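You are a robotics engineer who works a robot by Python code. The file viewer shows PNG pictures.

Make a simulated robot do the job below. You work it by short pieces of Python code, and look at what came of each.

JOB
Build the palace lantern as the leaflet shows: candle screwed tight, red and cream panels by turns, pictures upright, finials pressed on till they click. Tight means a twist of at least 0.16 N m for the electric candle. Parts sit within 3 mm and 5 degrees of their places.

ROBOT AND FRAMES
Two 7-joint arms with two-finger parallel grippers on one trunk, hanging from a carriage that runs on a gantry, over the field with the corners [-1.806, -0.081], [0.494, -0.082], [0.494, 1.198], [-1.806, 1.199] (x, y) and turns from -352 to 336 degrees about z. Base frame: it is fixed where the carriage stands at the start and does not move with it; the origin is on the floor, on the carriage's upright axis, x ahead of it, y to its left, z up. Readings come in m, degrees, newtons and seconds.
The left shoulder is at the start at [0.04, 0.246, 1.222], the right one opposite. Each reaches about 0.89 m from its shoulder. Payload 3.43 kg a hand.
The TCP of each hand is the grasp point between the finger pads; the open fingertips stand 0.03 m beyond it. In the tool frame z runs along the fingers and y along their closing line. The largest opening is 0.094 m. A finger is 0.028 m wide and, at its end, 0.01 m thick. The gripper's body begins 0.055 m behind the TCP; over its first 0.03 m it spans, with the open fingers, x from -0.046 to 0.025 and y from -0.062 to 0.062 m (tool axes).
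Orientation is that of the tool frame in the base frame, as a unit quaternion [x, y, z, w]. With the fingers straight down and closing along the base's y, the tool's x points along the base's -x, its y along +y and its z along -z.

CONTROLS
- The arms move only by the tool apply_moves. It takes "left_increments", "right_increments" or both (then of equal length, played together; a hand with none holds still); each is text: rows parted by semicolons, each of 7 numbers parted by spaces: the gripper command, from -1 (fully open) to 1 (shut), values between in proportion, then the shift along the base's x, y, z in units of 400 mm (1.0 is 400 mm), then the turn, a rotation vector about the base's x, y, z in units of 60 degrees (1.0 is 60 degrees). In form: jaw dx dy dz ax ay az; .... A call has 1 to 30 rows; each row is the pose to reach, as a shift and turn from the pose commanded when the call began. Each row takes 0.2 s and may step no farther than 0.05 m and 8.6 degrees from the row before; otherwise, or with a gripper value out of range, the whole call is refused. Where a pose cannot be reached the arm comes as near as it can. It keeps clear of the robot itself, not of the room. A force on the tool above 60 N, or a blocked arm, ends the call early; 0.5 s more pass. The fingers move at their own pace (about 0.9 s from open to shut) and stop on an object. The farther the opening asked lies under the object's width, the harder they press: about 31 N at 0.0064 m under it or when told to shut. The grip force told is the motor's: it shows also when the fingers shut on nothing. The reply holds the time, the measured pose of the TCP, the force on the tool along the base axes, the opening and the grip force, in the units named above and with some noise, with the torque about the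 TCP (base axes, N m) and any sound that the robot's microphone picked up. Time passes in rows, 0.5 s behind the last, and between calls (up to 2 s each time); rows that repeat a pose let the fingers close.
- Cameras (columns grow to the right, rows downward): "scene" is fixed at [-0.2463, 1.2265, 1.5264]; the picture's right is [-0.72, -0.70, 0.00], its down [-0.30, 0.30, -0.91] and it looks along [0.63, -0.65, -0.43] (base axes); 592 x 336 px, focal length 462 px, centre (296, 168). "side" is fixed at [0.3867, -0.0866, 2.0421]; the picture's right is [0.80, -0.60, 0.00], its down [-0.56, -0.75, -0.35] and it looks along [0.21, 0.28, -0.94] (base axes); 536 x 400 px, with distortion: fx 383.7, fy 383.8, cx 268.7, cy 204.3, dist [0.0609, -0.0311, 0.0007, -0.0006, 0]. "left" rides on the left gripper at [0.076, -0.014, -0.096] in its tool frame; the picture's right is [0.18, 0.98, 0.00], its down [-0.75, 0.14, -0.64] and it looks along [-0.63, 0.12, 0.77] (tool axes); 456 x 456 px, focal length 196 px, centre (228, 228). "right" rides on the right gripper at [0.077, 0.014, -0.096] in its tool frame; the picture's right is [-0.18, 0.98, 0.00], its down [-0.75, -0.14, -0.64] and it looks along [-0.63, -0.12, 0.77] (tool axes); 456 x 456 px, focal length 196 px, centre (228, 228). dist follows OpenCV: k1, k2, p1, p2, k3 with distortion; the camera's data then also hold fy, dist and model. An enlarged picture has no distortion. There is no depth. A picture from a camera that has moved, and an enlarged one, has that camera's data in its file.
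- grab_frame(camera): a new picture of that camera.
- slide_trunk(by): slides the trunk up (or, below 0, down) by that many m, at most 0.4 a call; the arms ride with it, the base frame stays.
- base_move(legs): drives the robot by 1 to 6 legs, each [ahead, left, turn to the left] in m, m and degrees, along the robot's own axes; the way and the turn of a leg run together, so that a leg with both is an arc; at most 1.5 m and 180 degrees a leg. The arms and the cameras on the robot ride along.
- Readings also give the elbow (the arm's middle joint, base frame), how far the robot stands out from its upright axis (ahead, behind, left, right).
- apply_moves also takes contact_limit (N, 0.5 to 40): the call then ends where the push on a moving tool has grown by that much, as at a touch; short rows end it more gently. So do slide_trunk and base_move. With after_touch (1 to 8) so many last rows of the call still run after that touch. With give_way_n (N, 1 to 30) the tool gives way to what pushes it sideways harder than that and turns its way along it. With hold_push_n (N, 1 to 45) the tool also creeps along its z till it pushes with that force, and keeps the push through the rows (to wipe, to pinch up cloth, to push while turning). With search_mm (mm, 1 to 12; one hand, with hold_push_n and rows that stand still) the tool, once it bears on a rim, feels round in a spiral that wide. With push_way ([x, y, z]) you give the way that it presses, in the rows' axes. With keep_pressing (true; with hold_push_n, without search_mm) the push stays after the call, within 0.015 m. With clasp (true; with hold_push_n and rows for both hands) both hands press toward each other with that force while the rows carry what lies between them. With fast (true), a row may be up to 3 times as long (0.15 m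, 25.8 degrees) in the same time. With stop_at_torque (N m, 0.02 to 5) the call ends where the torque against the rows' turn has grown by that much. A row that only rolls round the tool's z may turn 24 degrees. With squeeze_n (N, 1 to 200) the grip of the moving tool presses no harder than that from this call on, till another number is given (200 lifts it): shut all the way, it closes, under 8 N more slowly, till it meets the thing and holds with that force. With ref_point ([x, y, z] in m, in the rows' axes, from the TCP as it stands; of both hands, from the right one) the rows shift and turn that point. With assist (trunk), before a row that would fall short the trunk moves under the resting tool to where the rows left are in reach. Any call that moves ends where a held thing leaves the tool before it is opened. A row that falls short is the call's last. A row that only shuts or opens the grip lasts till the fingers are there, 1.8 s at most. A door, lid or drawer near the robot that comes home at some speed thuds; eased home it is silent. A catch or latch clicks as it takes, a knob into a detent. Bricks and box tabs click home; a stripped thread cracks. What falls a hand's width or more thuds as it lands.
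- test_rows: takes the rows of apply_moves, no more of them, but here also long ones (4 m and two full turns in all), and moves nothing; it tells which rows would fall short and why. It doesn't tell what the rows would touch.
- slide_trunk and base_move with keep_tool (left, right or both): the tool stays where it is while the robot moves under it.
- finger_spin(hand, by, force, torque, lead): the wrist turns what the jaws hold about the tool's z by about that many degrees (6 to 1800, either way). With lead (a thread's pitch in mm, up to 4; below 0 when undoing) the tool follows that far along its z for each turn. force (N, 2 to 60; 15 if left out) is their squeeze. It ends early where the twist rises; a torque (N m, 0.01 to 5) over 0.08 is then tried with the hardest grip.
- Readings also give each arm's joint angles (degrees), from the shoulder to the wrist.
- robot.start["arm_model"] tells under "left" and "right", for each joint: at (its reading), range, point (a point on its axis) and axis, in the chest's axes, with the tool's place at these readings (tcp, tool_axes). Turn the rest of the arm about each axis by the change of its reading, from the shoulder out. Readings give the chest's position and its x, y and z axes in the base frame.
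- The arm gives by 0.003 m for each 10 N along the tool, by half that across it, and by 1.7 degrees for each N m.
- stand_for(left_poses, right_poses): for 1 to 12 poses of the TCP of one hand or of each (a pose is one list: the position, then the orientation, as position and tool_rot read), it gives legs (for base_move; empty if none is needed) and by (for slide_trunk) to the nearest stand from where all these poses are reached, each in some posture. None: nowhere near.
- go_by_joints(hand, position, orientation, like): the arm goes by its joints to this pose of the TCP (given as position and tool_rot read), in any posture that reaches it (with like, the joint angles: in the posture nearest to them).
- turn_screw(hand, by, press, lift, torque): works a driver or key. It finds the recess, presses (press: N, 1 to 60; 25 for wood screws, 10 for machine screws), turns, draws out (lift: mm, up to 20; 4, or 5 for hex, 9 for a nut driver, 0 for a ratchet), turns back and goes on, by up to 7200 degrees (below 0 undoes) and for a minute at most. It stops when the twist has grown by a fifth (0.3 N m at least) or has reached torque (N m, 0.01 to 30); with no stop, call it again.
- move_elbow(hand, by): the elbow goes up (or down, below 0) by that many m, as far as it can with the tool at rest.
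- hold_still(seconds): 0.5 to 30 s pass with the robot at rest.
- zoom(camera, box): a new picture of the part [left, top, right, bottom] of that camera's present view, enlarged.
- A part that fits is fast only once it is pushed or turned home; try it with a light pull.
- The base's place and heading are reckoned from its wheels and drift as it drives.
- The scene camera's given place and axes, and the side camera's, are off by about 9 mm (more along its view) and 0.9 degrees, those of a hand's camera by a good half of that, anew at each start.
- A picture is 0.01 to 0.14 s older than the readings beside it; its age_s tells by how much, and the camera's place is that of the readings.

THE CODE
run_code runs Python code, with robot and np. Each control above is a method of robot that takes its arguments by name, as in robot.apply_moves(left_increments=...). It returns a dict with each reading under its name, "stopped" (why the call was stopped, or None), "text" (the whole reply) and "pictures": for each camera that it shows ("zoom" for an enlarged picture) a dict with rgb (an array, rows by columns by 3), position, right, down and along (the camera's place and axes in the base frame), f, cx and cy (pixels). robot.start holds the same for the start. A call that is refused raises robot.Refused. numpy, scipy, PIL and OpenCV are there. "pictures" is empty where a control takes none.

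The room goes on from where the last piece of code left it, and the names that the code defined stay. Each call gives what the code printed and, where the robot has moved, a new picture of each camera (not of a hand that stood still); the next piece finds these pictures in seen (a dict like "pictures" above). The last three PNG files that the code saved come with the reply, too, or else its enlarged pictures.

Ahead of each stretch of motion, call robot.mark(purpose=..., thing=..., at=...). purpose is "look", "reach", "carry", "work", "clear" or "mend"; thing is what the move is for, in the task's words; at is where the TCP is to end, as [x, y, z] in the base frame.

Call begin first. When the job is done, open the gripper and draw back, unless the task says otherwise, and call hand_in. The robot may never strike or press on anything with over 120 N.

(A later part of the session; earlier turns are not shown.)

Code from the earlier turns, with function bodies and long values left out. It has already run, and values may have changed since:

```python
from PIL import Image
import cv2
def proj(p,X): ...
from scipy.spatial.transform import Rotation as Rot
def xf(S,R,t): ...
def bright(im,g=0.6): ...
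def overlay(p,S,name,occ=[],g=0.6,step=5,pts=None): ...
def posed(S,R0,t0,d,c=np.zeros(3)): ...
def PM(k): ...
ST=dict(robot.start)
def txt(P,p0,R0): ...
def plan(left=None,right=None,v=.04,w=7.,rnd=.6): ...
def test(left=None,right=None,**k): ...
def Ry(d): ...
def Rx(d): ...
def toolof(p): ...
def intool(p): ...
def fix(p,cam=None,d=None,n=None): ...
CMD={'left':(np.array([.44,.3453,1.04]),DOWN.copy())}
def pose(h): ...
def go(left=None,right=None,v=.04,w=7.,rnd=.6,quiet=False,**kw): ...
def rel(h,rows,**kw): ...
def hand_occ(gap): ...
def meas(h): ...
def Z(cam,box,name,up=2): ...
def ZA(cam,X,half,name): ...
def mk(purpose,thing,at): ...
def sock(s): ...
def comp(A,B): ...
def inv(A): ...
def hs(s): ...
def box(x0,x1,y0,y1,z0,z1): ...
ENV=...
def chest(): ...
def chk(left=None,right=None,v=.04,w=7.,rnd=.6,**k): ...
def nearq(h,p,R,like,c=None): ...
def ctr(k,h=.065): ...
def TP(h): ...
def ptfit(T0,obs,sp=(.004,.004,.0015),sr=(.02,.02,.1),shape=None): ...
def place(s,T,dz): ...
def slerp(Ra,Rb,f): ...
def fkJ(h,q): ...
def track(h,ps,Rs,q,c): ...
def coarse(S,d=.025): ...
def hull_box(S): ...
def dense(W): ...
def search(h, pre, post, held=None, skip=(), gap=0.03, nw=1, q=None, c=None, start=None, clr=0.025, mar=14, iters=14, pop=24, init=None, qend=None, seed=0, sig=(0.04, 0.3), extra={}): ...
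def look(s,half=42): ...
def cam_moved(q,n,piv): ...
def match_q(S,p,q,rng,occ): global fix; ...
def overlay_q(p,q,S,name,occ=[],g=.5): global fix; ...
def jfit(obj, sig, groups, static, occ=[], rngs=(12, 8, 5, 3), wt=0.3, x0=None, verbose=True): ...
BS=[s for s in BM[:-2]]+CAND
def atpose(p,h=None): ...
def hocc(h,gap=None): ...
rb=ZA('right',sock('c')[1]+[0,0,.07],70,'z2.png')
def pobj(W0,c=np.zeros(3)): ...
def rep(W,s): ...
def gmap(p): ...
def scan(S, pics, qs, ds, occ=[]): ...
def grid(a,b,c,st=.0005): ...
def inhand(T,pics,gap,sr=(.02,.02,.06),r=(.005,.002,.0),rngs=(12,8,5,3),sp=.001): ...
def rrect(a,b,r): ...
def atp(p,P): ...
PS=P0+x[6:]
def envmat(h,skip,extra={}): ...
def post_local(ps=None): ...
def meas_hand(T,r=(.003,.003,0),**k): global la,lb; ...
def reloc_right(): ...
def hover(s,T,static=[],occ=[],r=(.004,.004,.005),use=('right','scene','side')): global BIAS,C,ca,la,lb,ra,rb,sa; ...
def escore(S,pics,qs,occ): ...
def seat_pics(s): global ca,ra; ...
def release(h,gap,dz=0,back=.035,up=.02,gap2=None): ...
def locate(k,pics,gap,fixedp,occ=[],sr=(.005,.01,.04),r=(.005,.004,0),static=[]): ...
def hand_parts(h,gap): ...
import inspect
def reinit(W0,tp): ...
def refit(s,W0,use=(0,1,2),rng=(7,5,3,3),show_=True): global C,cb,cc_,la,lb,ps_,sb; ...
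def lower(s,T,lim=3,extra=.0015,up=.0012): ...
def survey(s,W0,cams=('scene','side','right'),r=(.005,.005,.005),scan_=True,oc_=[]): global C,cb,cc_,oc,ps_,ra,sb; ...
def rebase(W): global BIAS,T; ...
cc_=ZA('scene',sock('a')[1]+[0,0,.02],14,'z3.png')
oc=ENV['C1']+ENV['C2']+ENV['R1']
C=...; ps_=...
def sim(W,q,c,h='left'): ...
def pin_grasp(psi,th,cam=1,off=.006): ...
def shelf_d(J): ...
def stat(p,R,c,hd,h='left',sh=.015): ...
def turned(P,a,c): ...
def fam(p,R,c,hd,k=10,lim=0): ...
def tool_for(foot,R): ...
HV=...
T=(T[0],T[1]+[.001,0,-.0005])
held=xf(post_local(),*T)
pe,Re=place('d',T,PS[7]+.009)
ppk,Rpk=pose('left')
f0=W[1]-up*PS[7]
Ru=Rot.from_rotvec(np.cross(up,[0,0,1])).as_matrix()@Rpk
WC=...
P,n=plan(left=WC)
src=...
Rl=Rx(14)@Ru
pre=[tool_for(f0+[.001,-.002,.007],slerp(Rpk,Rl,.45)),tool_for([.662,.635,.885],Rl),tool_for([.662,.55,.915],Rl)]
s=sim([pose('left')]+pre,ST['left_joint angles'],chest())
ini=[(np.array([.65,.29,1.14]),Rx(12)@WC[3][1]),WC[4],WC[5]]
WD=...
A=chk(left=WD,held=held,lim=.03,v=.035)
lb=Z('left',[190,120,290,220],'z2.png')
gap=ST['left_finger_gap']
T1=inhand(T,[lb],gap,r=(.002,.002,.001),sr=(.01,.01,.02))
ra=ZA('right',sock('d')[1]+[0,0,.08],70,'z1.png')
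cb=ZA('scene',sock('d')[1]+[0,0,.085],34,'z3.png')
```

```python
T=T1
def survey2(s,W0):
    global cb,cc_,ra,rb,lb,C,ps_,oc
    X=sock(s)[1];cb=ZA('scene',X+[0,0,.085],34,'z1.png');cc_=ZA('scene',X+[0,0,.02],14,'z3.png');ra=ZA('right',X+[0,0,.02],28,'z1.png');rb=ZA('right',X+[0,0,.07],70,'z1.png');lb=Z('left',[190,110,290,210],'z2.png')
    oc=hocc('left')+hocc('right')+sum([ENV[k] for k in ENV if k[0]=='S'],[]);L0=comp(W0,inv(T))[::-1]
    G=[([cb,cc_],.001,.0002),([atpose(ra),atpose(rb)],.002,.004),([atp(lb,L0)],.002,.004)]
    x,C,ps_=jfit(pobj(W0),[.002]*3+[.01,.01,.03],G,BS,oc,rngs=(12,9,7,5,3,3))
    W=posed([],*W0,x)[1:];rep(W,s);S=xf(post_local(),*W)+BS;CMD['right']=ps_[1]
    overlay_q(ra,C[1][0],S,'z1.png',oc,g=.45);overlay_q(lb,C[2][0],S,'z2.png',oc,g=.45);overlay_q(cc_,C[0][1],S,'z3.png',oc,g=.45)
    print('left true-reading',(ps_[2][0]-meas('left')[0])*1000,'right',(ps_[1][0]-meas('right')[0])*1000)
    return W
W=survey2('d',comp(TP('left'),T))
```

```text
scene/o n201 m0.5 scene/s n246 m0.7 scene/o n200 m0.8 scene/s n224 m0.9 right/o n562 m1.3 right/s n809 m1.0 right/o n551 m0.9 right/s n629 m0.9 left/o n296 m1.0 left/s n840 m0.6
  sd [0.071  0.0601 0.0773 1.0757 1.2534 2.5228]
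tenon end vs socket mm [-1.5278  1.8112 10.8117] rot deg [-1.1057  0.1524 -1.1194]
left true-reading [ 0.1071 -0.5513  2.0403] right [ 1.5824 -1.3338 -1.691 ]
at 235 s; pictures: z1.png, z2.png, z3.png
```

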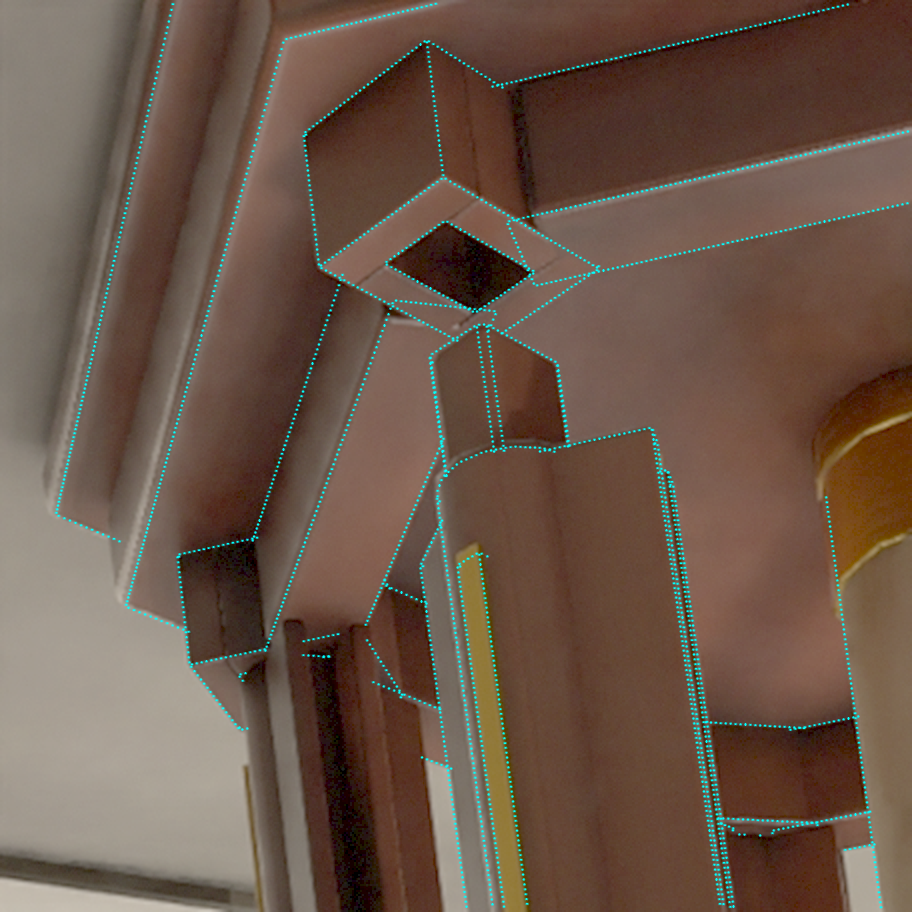

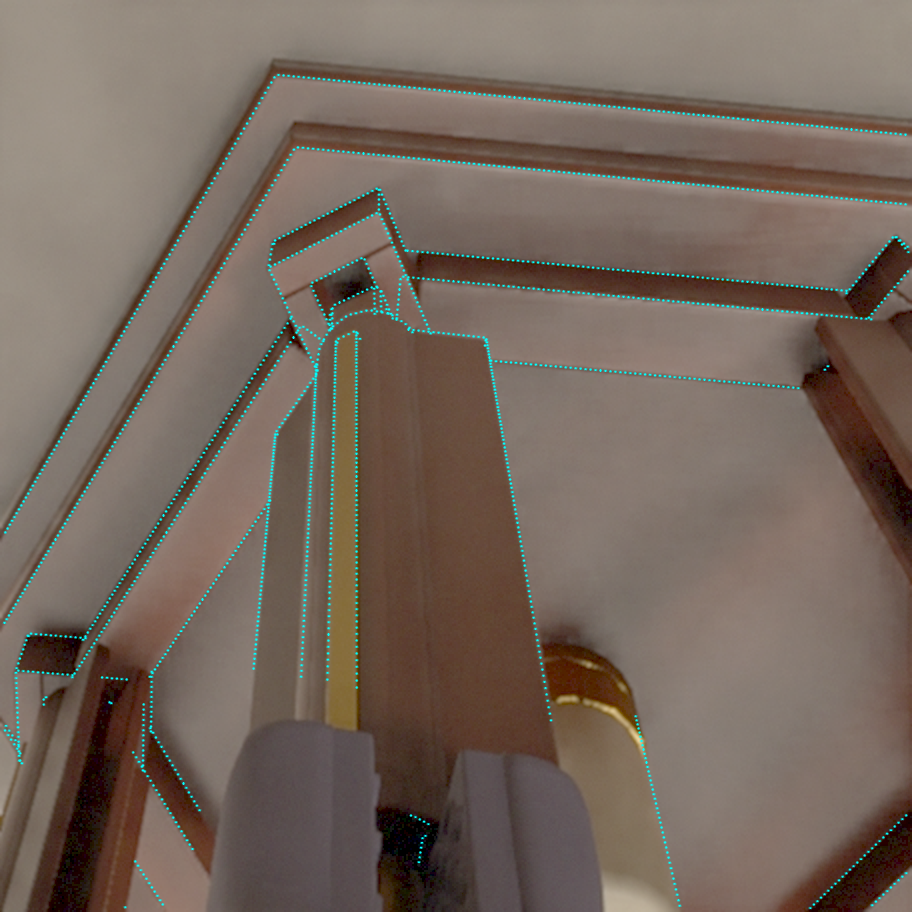

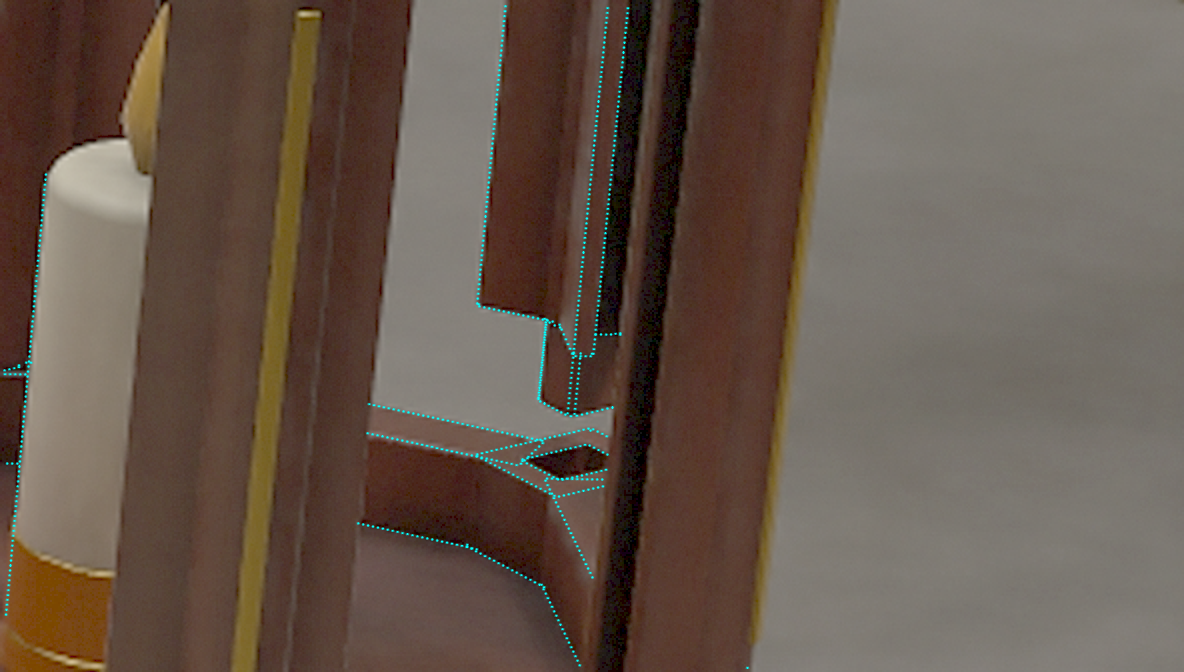

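```python
L0=comp(W,inv(T))[::-1];CMD['left']=L0
p,R=place('d',T,PS[7]+.0025);test(left=[(p,R),place('d',T,-.002)],v=.006)
r=go(left=[(p,R)],v=.006)
W=survey2('d',comp(TP('left'),T))
```

```text
7 rows: every row is in reach
left [ 0.5296 -0.1229  1.0757] F [-0.6, 0.1, -0.7] T [-0.02, 0.02, -0.04] gap 0.0057 g 30.9 q [7.0, -8.7, -51.2, 79.4, -0.1, -91.0, 115.7] el [0.4494, 0.226, 1.2936]
  | left joints allow a turn about the tool's z of: [40.0, -10.0]
  left err mm [-2.1 -1.2  0.4] deg [ 0.64 -0.16  0.83]
scene/o n197 m0.5 scene/s n238 m0.7 scene/o n219 m0.7 scene/s n202 m0.8 right/o n648 m1.5 right/s n766 m0.9 right/o n547 m1.0 right/s n607 m0.8 left/o n308 m1.2 left/s n795 m0.7
  sd [0.0709 0.0594 0.0809 1.0795 1.1858 2.2762]
tenon end vs socket mm [-0.5419 -0.218   1.8073] rot deg [ 0.1545  0.2474 -0.1349]
left true-reading [1.4817 0.111  1.2493] right [ 1.6043 -1.3323 -1.5909]
at 236 s; pictures: scene, left, side, z1.png, z2.png, z3.png
```

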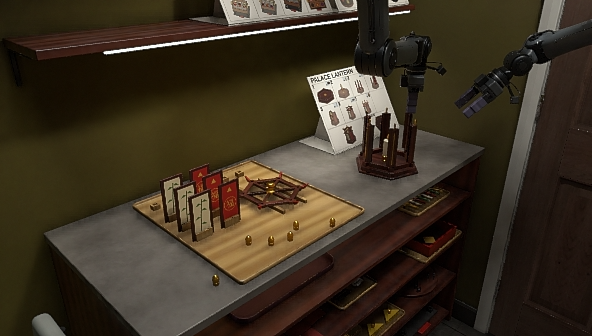

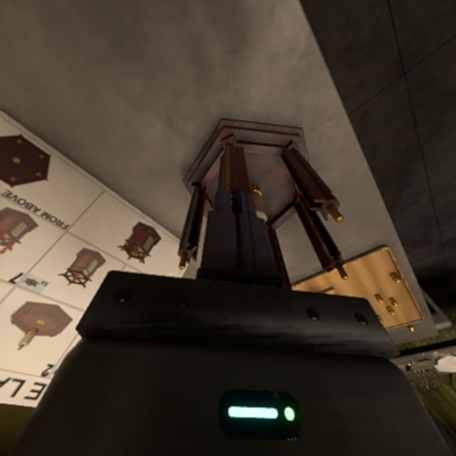

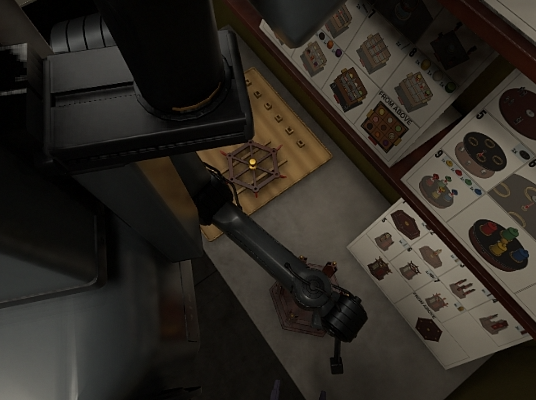

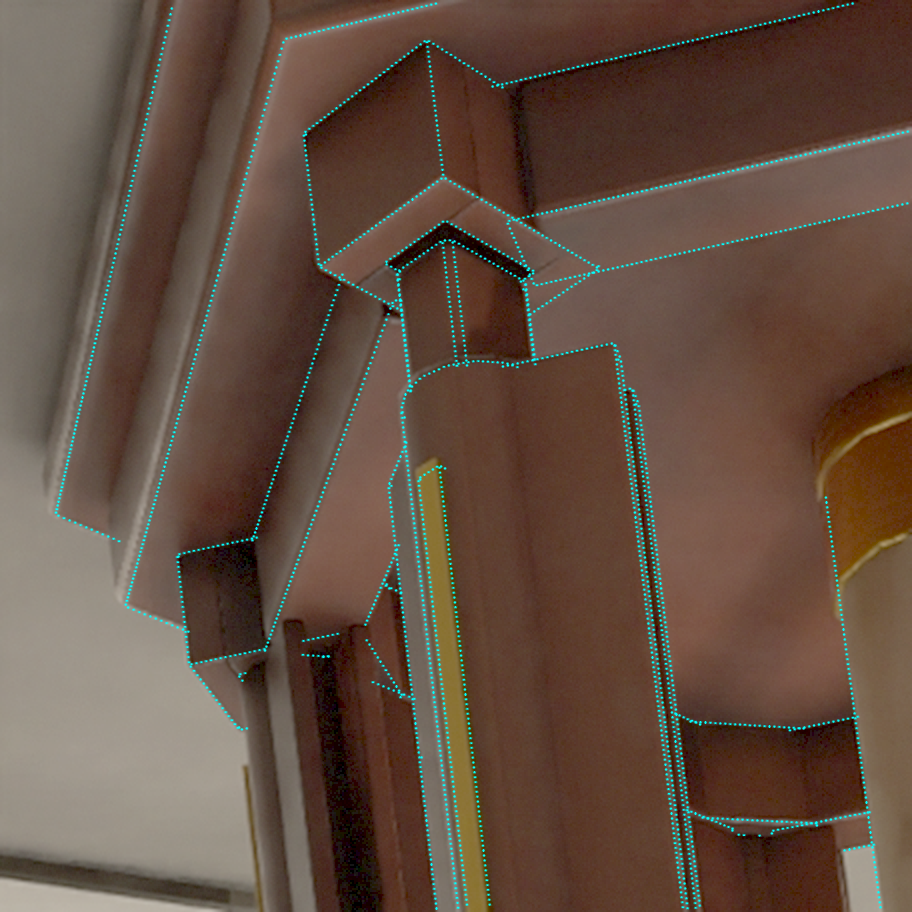

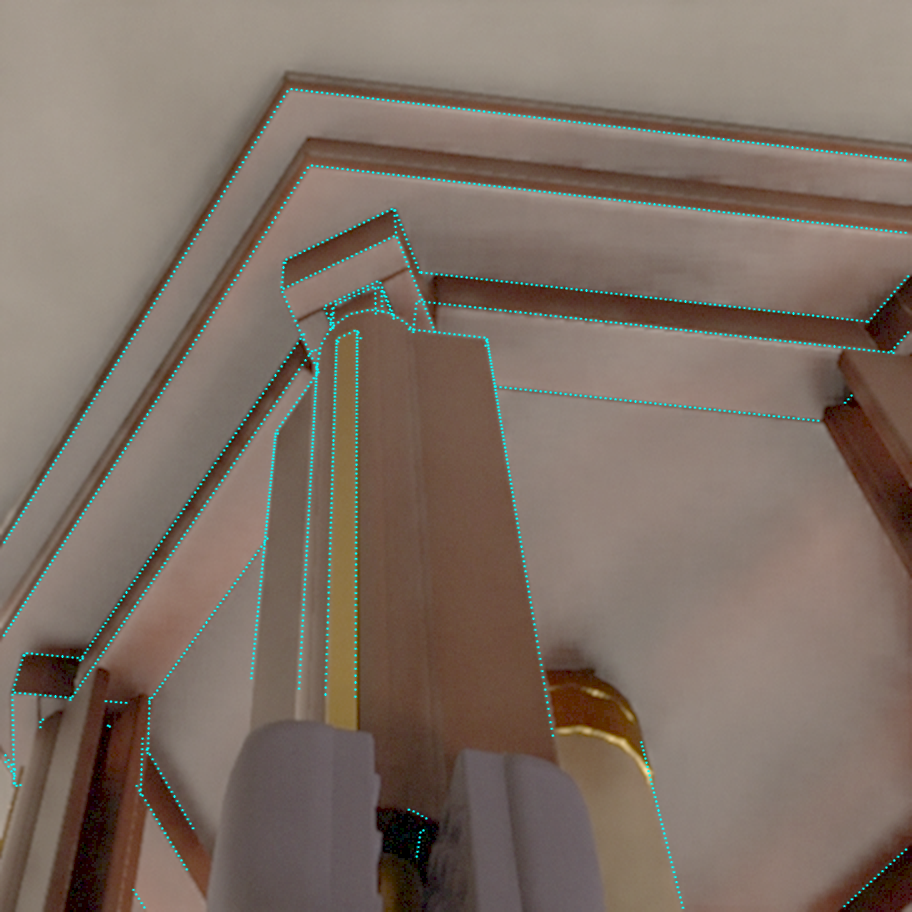

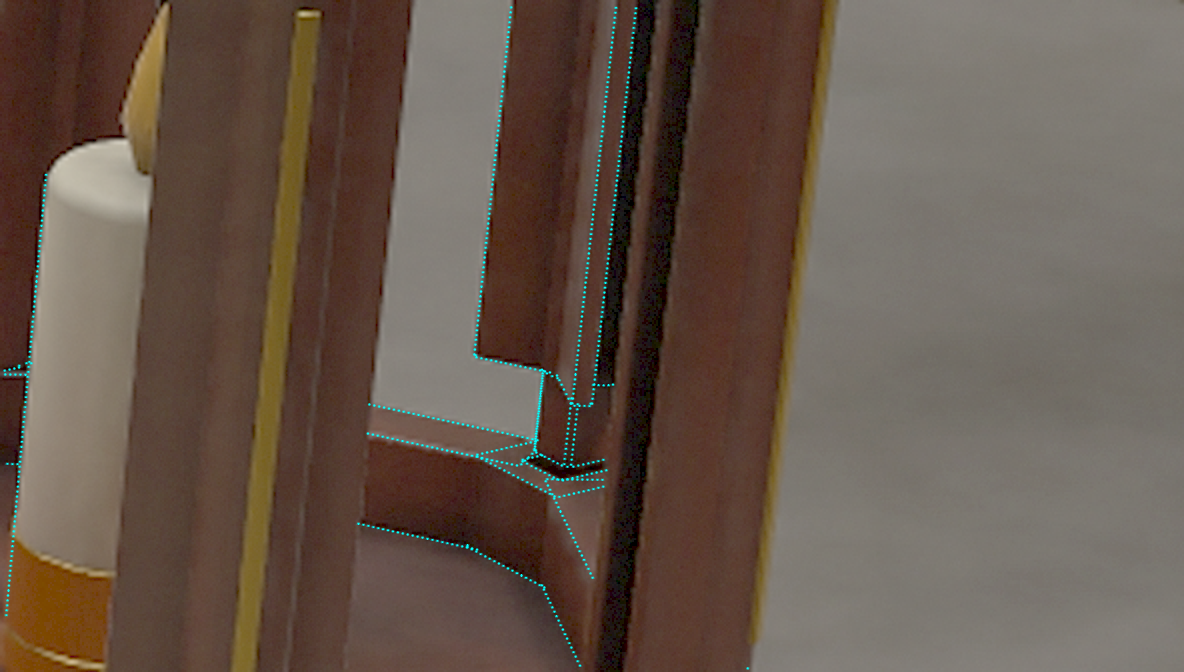

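```python
CMD['left']=comp(W,inv(T))[::-1];p,R=pose('left');test(left=[(p+[.0005,.0002,-.018],R)],v=.004)
m0=meas('left')[0]
r=rel('left',[(None,[.0005,.0002,-z]) for z in np.linspace(.003,.017,5)],contact_limit=3);print((meas('left')[0]-m0)*1000)
ra=ZA('right',sock('d')[1]+[0,0,.02],28,'z1.png');overlay(atpose(ra),xf(post_local(),*sock('d')),'z1.png',BS,g=.45)
```

```text
7 rows: every row is in reach
STOPPED stopped in row 5 (left hand): the force on the tool changed by as much as was asked; the commanded pose now lies on the row's line, as far along as the tool got
left [ 0.5307 -0.122   1.0605] F [0.2, 0.1, -0.2] T [0.01, -0.05, 0.04] gap 0.0057 g 31.4 q [7.2, -8.9, -51.2, 76.6, 0.2, -88.6, 115.4] el [0.4494, 0.2239, 1.2946]
  | left joints allow a turn about the tool's z of: [70.0, -10.0]
  | stopped in row 5 (left hand): the force on the tool changed by as much as was asked; the commanded pose now lies on the row's line, as far along as the tool got
[  1.1   0.9 -15.2]
at 238 s; pictures: scene, left, side, z1.png
```

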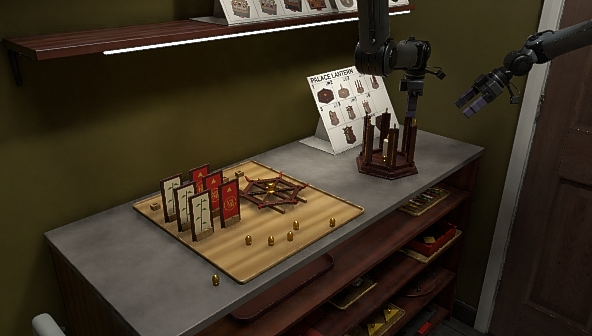

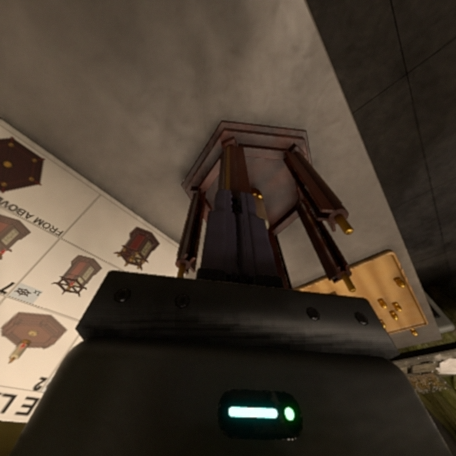

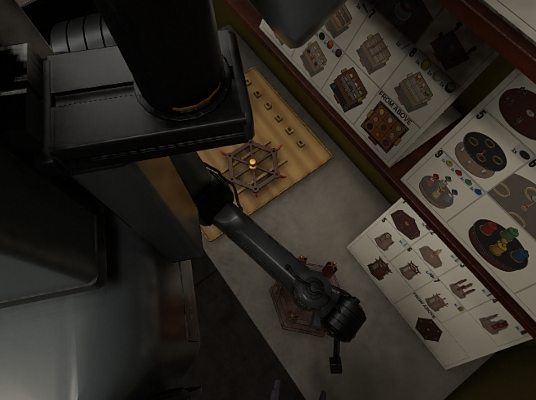

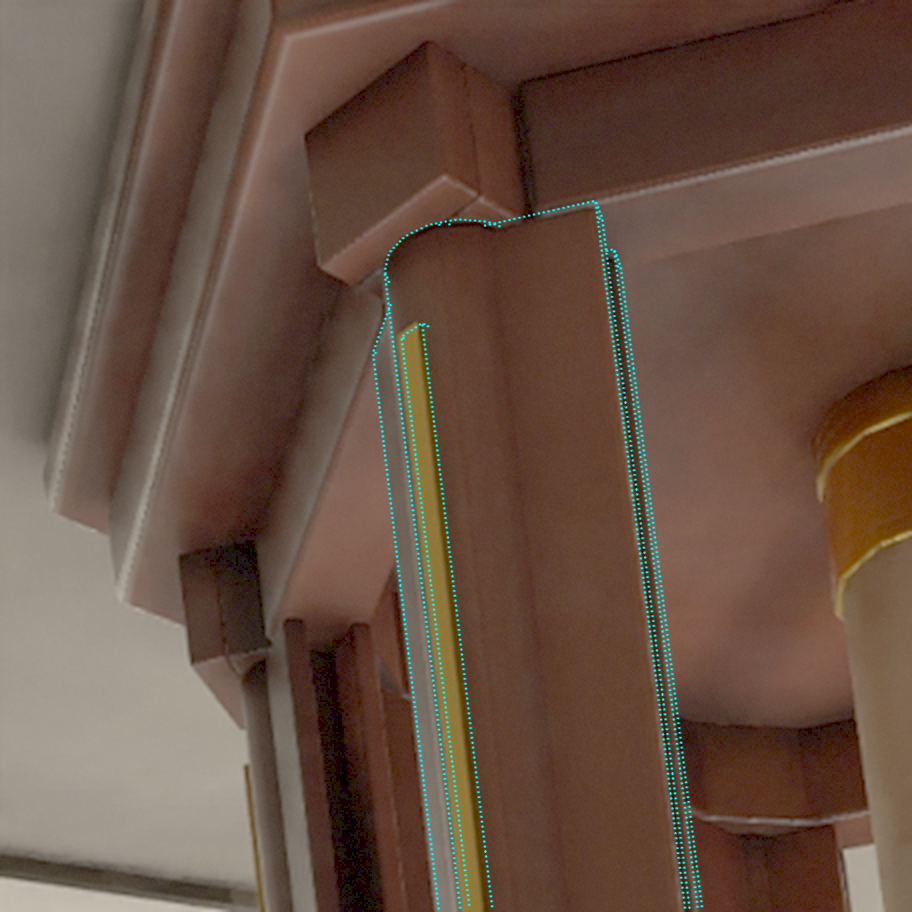

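```python
ENV['Sd']=xf(post_local(),*sock('d'))
a=Z('side',[345,195,536,375],'z1.png');Image.fromarray(bright(a['rgb'],.6)).rotate(58,expand=True,resample=Image.BICUBIC).save('z1.png')
a=Z('right',[0,135,210,300],'z2.png');Image.fromarray(bright(a['rgb'],.7)).rotate(180).save('z2.png')
ca=ZA('scene',[.69,.625,.935],42,'z3.png');Image.fromarray(bright(ca['rgb'],.45)).save('z3.png')
```

```text
at 238 s; pictures: z1.png, z2.png, z3.png
```

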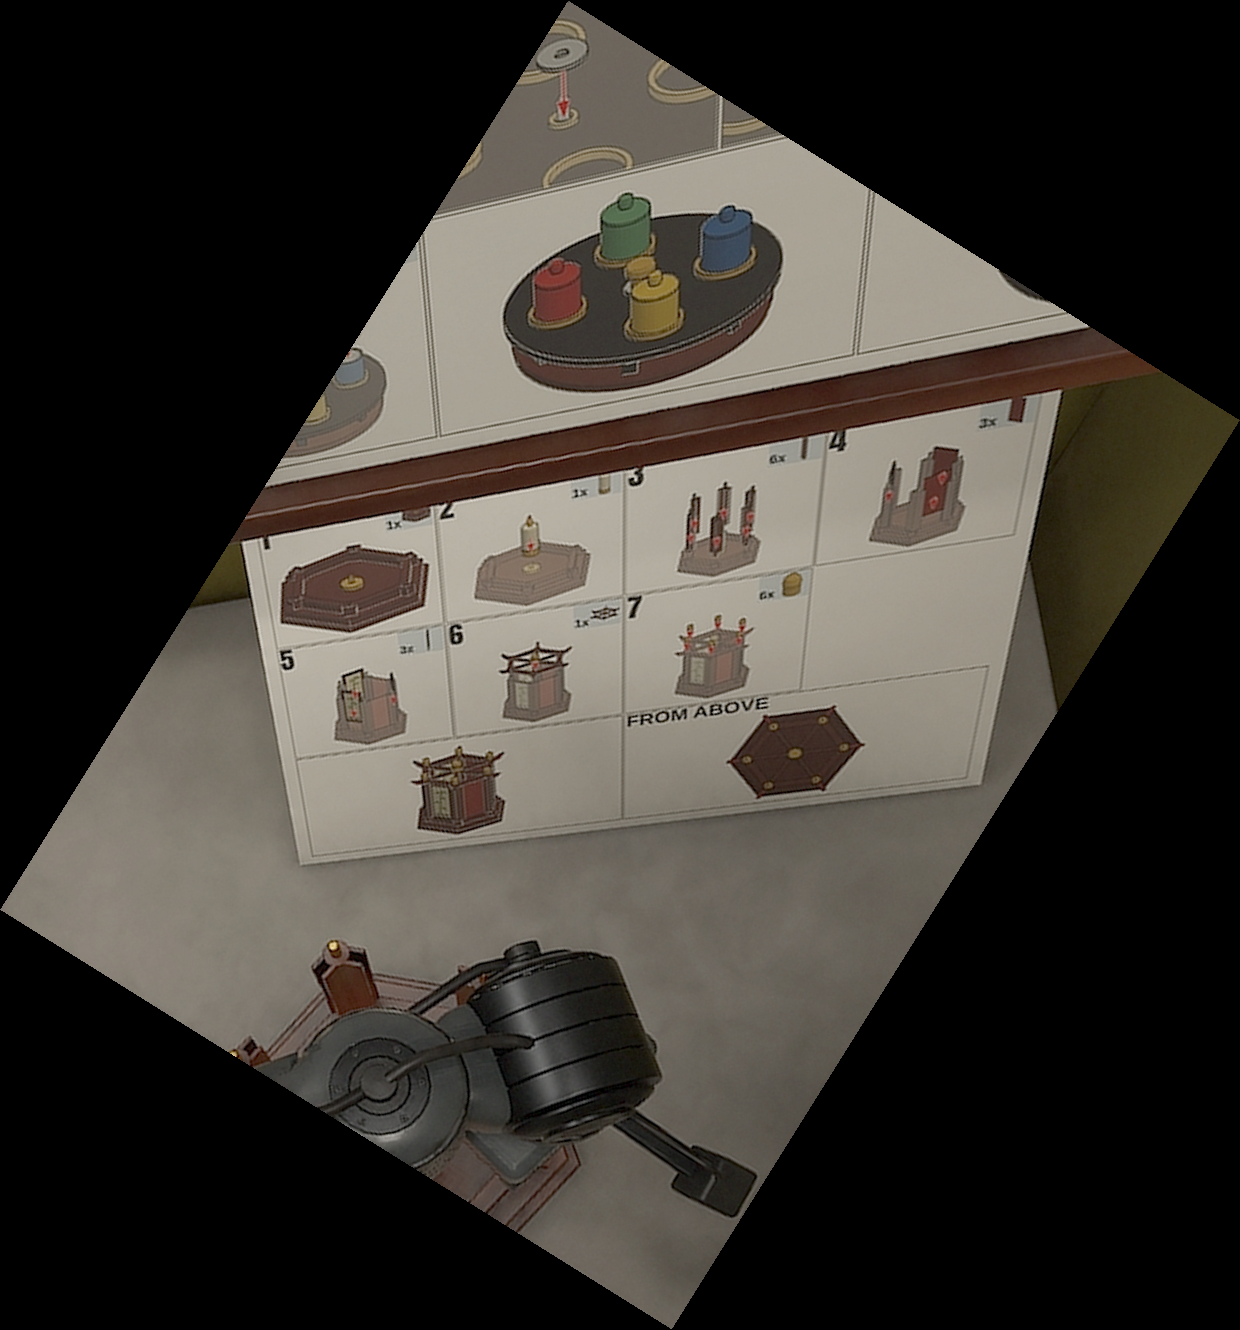

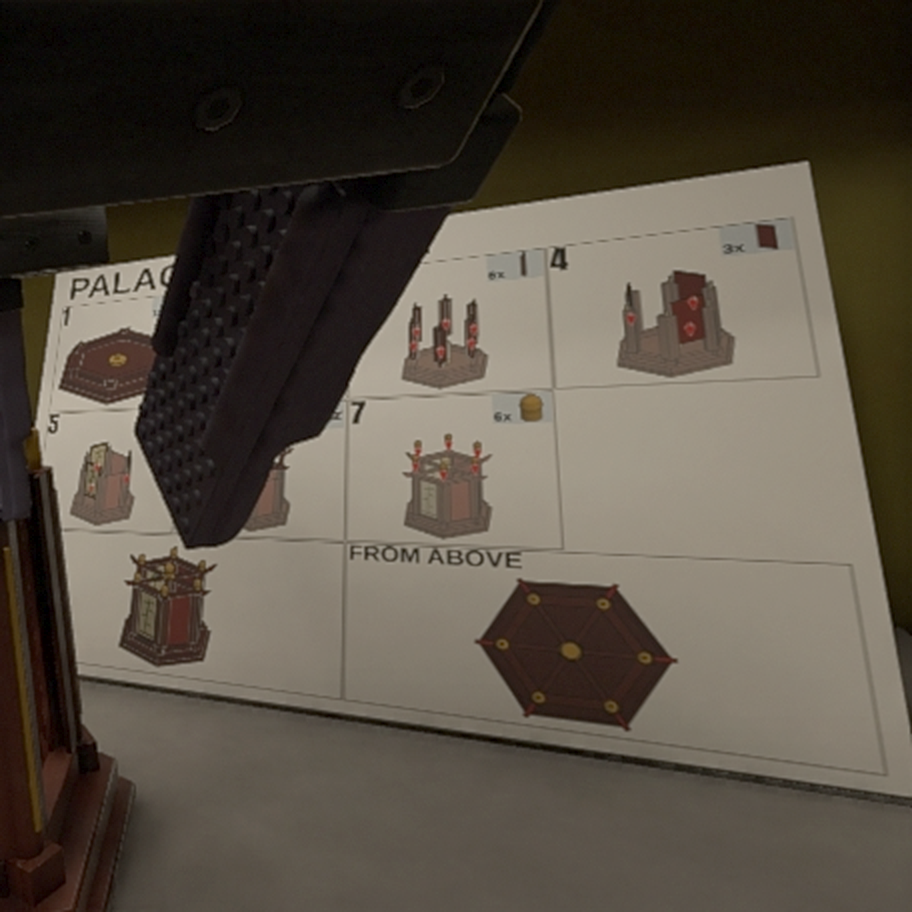

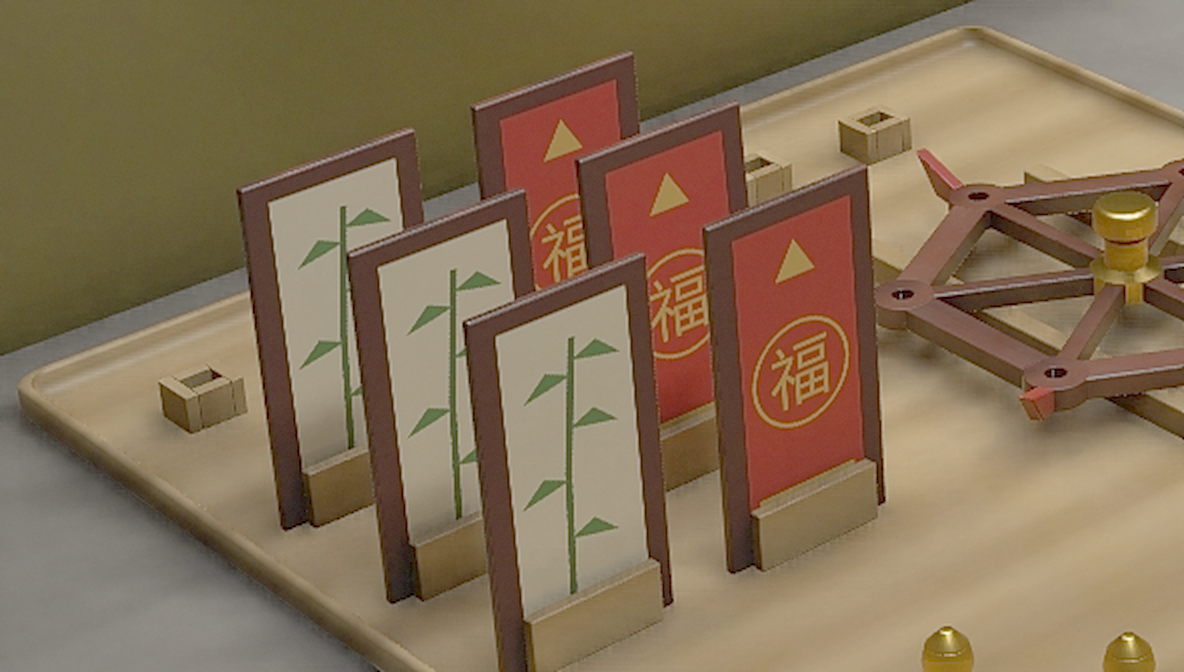

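```python
def panel_local(w=.065,h=.129,t=.0036):return [box(-t/2,t/2,-w/2,w/2,0,h)]
PAN={k:(np.eye(3),np.array([{'1':.6313,'2':.6963,'3':.7612}[k[1]],.5833 if k[0]=='R' else .6733,.8633])) for k in('R1','R2','R3','C1','C2','C3')}
def unwarp(p,k,sgn,q=None):
    q=q or fix(p);R_,t_=PAN[k];X=np.array([[sgn*.002,-sgn*.0325,.129],[sgn*.002,sgn*.0325,.129],[sgn*.002,sgn*.0325,0],[sgn*.002,-sgn*.0325,0]])@R_.T+t_
    H_=cv2.getPerspectiveTransform(proj(q,X).astype(np.float32),np.float32([[20,20],[280,20],[280,536],[20,536]]));return cv2.warpPerspective(bright(p['rgb'],.5),H_,(300,556),flags=cv2.INTER_CUBIC)
Image.fromarray(np.hstack([unwarp(ca,'R1',-1),unwarp(HV[2],'R1',1),unwarp(ca,'C1',-1),unwarp(HV[0],'C1',1)])).save('z1.png')
a=Z('right',[15,135,75,185],'z2.png')
for i,n in((0,'z2.png'),(1,'z3.png')):overlay(HV[i],sum([xf(panel_local(),*PAN[k]) for k in PAN],[]),n,g=.5)
```

```text
at 238 s; pictures: z1.png, z2.png, z3.png
```

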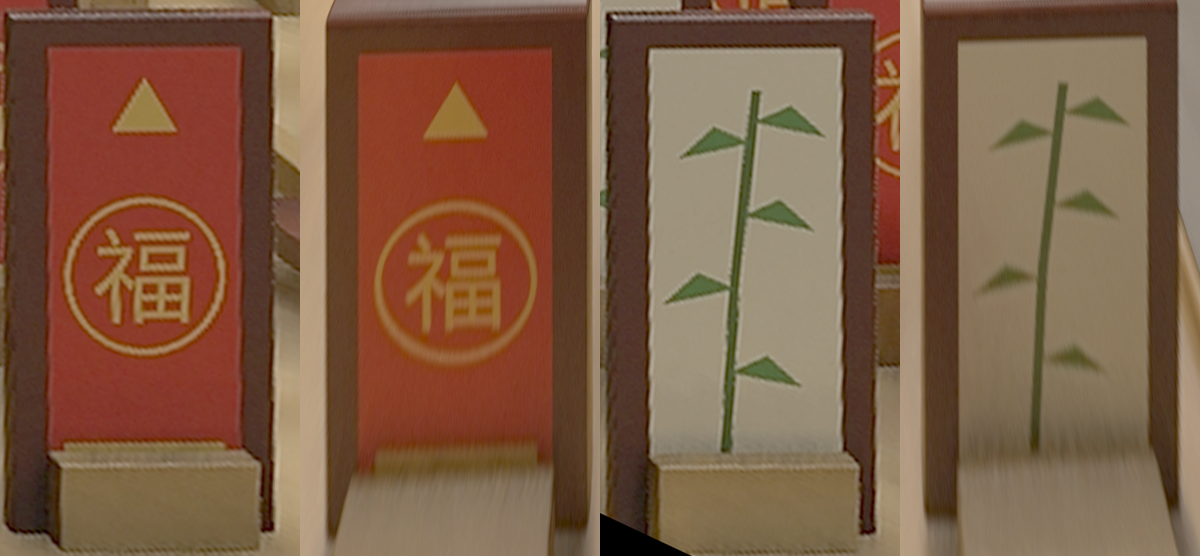

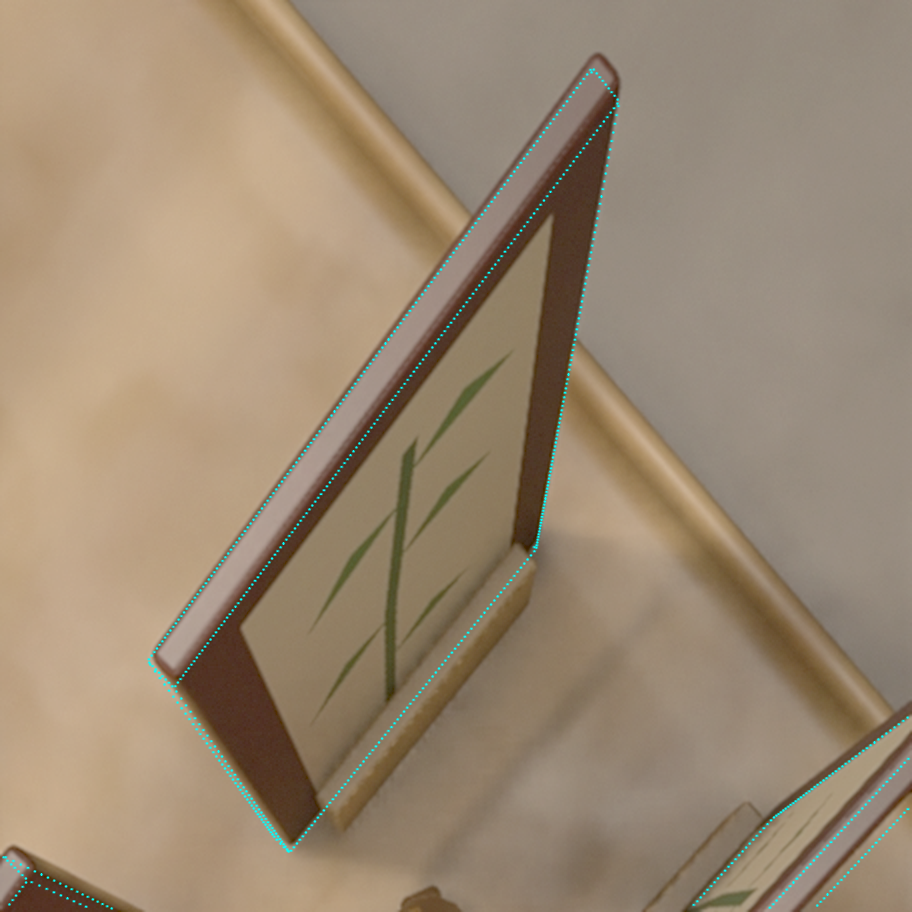

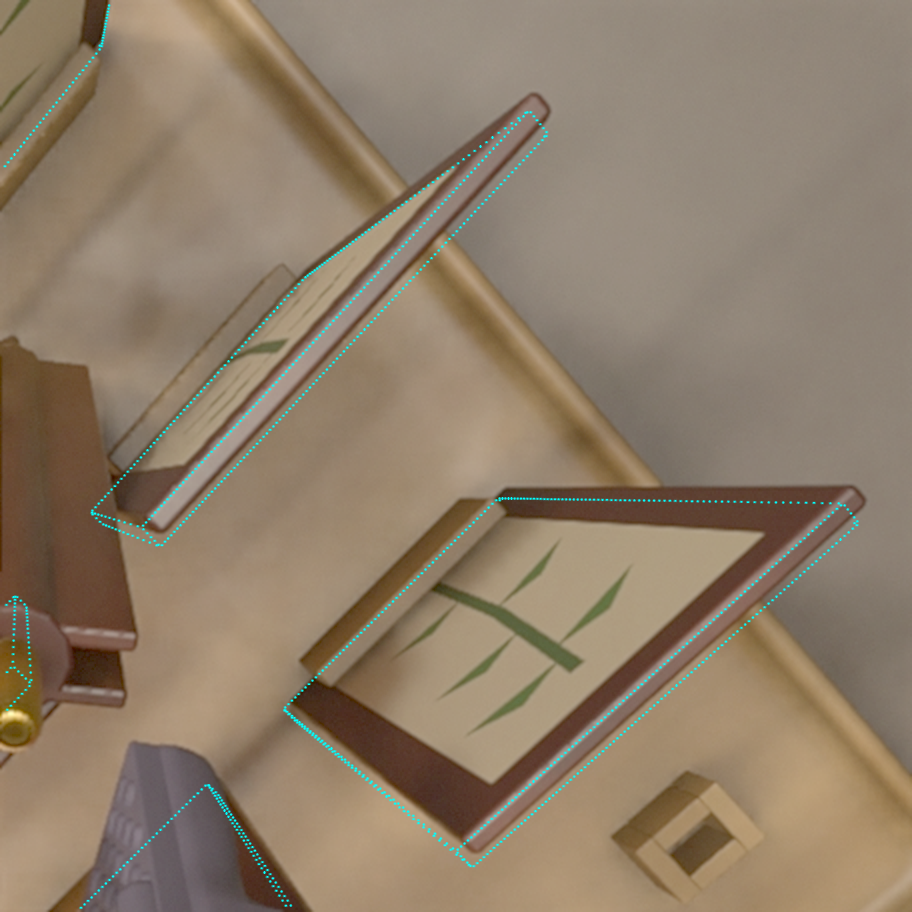

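```python
keys=['R1','R2','R3','C1','C2','C3']
def pmod(x):
    S=[]
    for i,k in enumerate(keys):
        R_,t_=PAN[k];S+=xf(panel_local(.065+x[0],.129+x[1],.0036+x[2]),Ry(np.degrees(x[9+i])+(2.4 if k=='R2' else 0)),t_+[x[3]+x[4]*(int(k[1])-1),x[5]+x[6]*(k[0]=='C'),0])
    return S
def rack(k):
    t_=PAN[k][1];return [box(t_[0]-.0075,t_[0]+.0075,t_[1]-.026,t_[1]+.026,.863,.886)]
oc=sum([rack(k) for k in keys],[])+xf(hand_occ(.02),*toolof(HV[0])[::-1])+PM(1)
G=[(HV[:3],.002,.004),([ca],.0005,.0001)]
x,C,ps_=jfit(pmod,[.001,.001,.0007,.001,.0005,.001,.001,0,0]+[.005]*6,G,[],oc,rngs=(22,16,10,6,4,3))
print(x*1000,(ps_[0][0]-toolof(HV[0])[0])*1000,Rot.from_matrix(ps_[0][1]@toolof(HV[0])[1].T).as_rotvec(degrees=True),ps_[1])
overlay_q(HV[0],C[0][0],pmod(x),'z1.png',oc,g=.5);overlay_q(HV[1],C[0][1],pmod(x),'z2.png',oc,g=.5);overlay_q(ca,C[1][0],pmod(x),'z3.png',oc,g=.5)
xp=x
```

```text
left/o n422 m0.3 left/o n468 m0.6 left/o n364 m0.4 scene/o n774 m0.7
  sd [0.0893 0.3427 0.027  0.6452 0.1118 0.5617 0.112  0.     0.     1.6078 2.0102 2.8781 1.5762 1.5672 1.7637]
[ 0.7794 -0.1798 -0.2565  0.135   0.2122  1.1837  0.0157  0.      0.      0.2841  0.7307  2.8107  0.3047 -1.1177 -0.484 ] [ 0.4641 -0.3889  0.9023] [-0.1224  0.0008 -0.4126] [-0.0001 -0.0003  0.0001 -0.     -0.     -0.    ]
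at 238 s; pictures: z1.png, z2.png, z3.png
```

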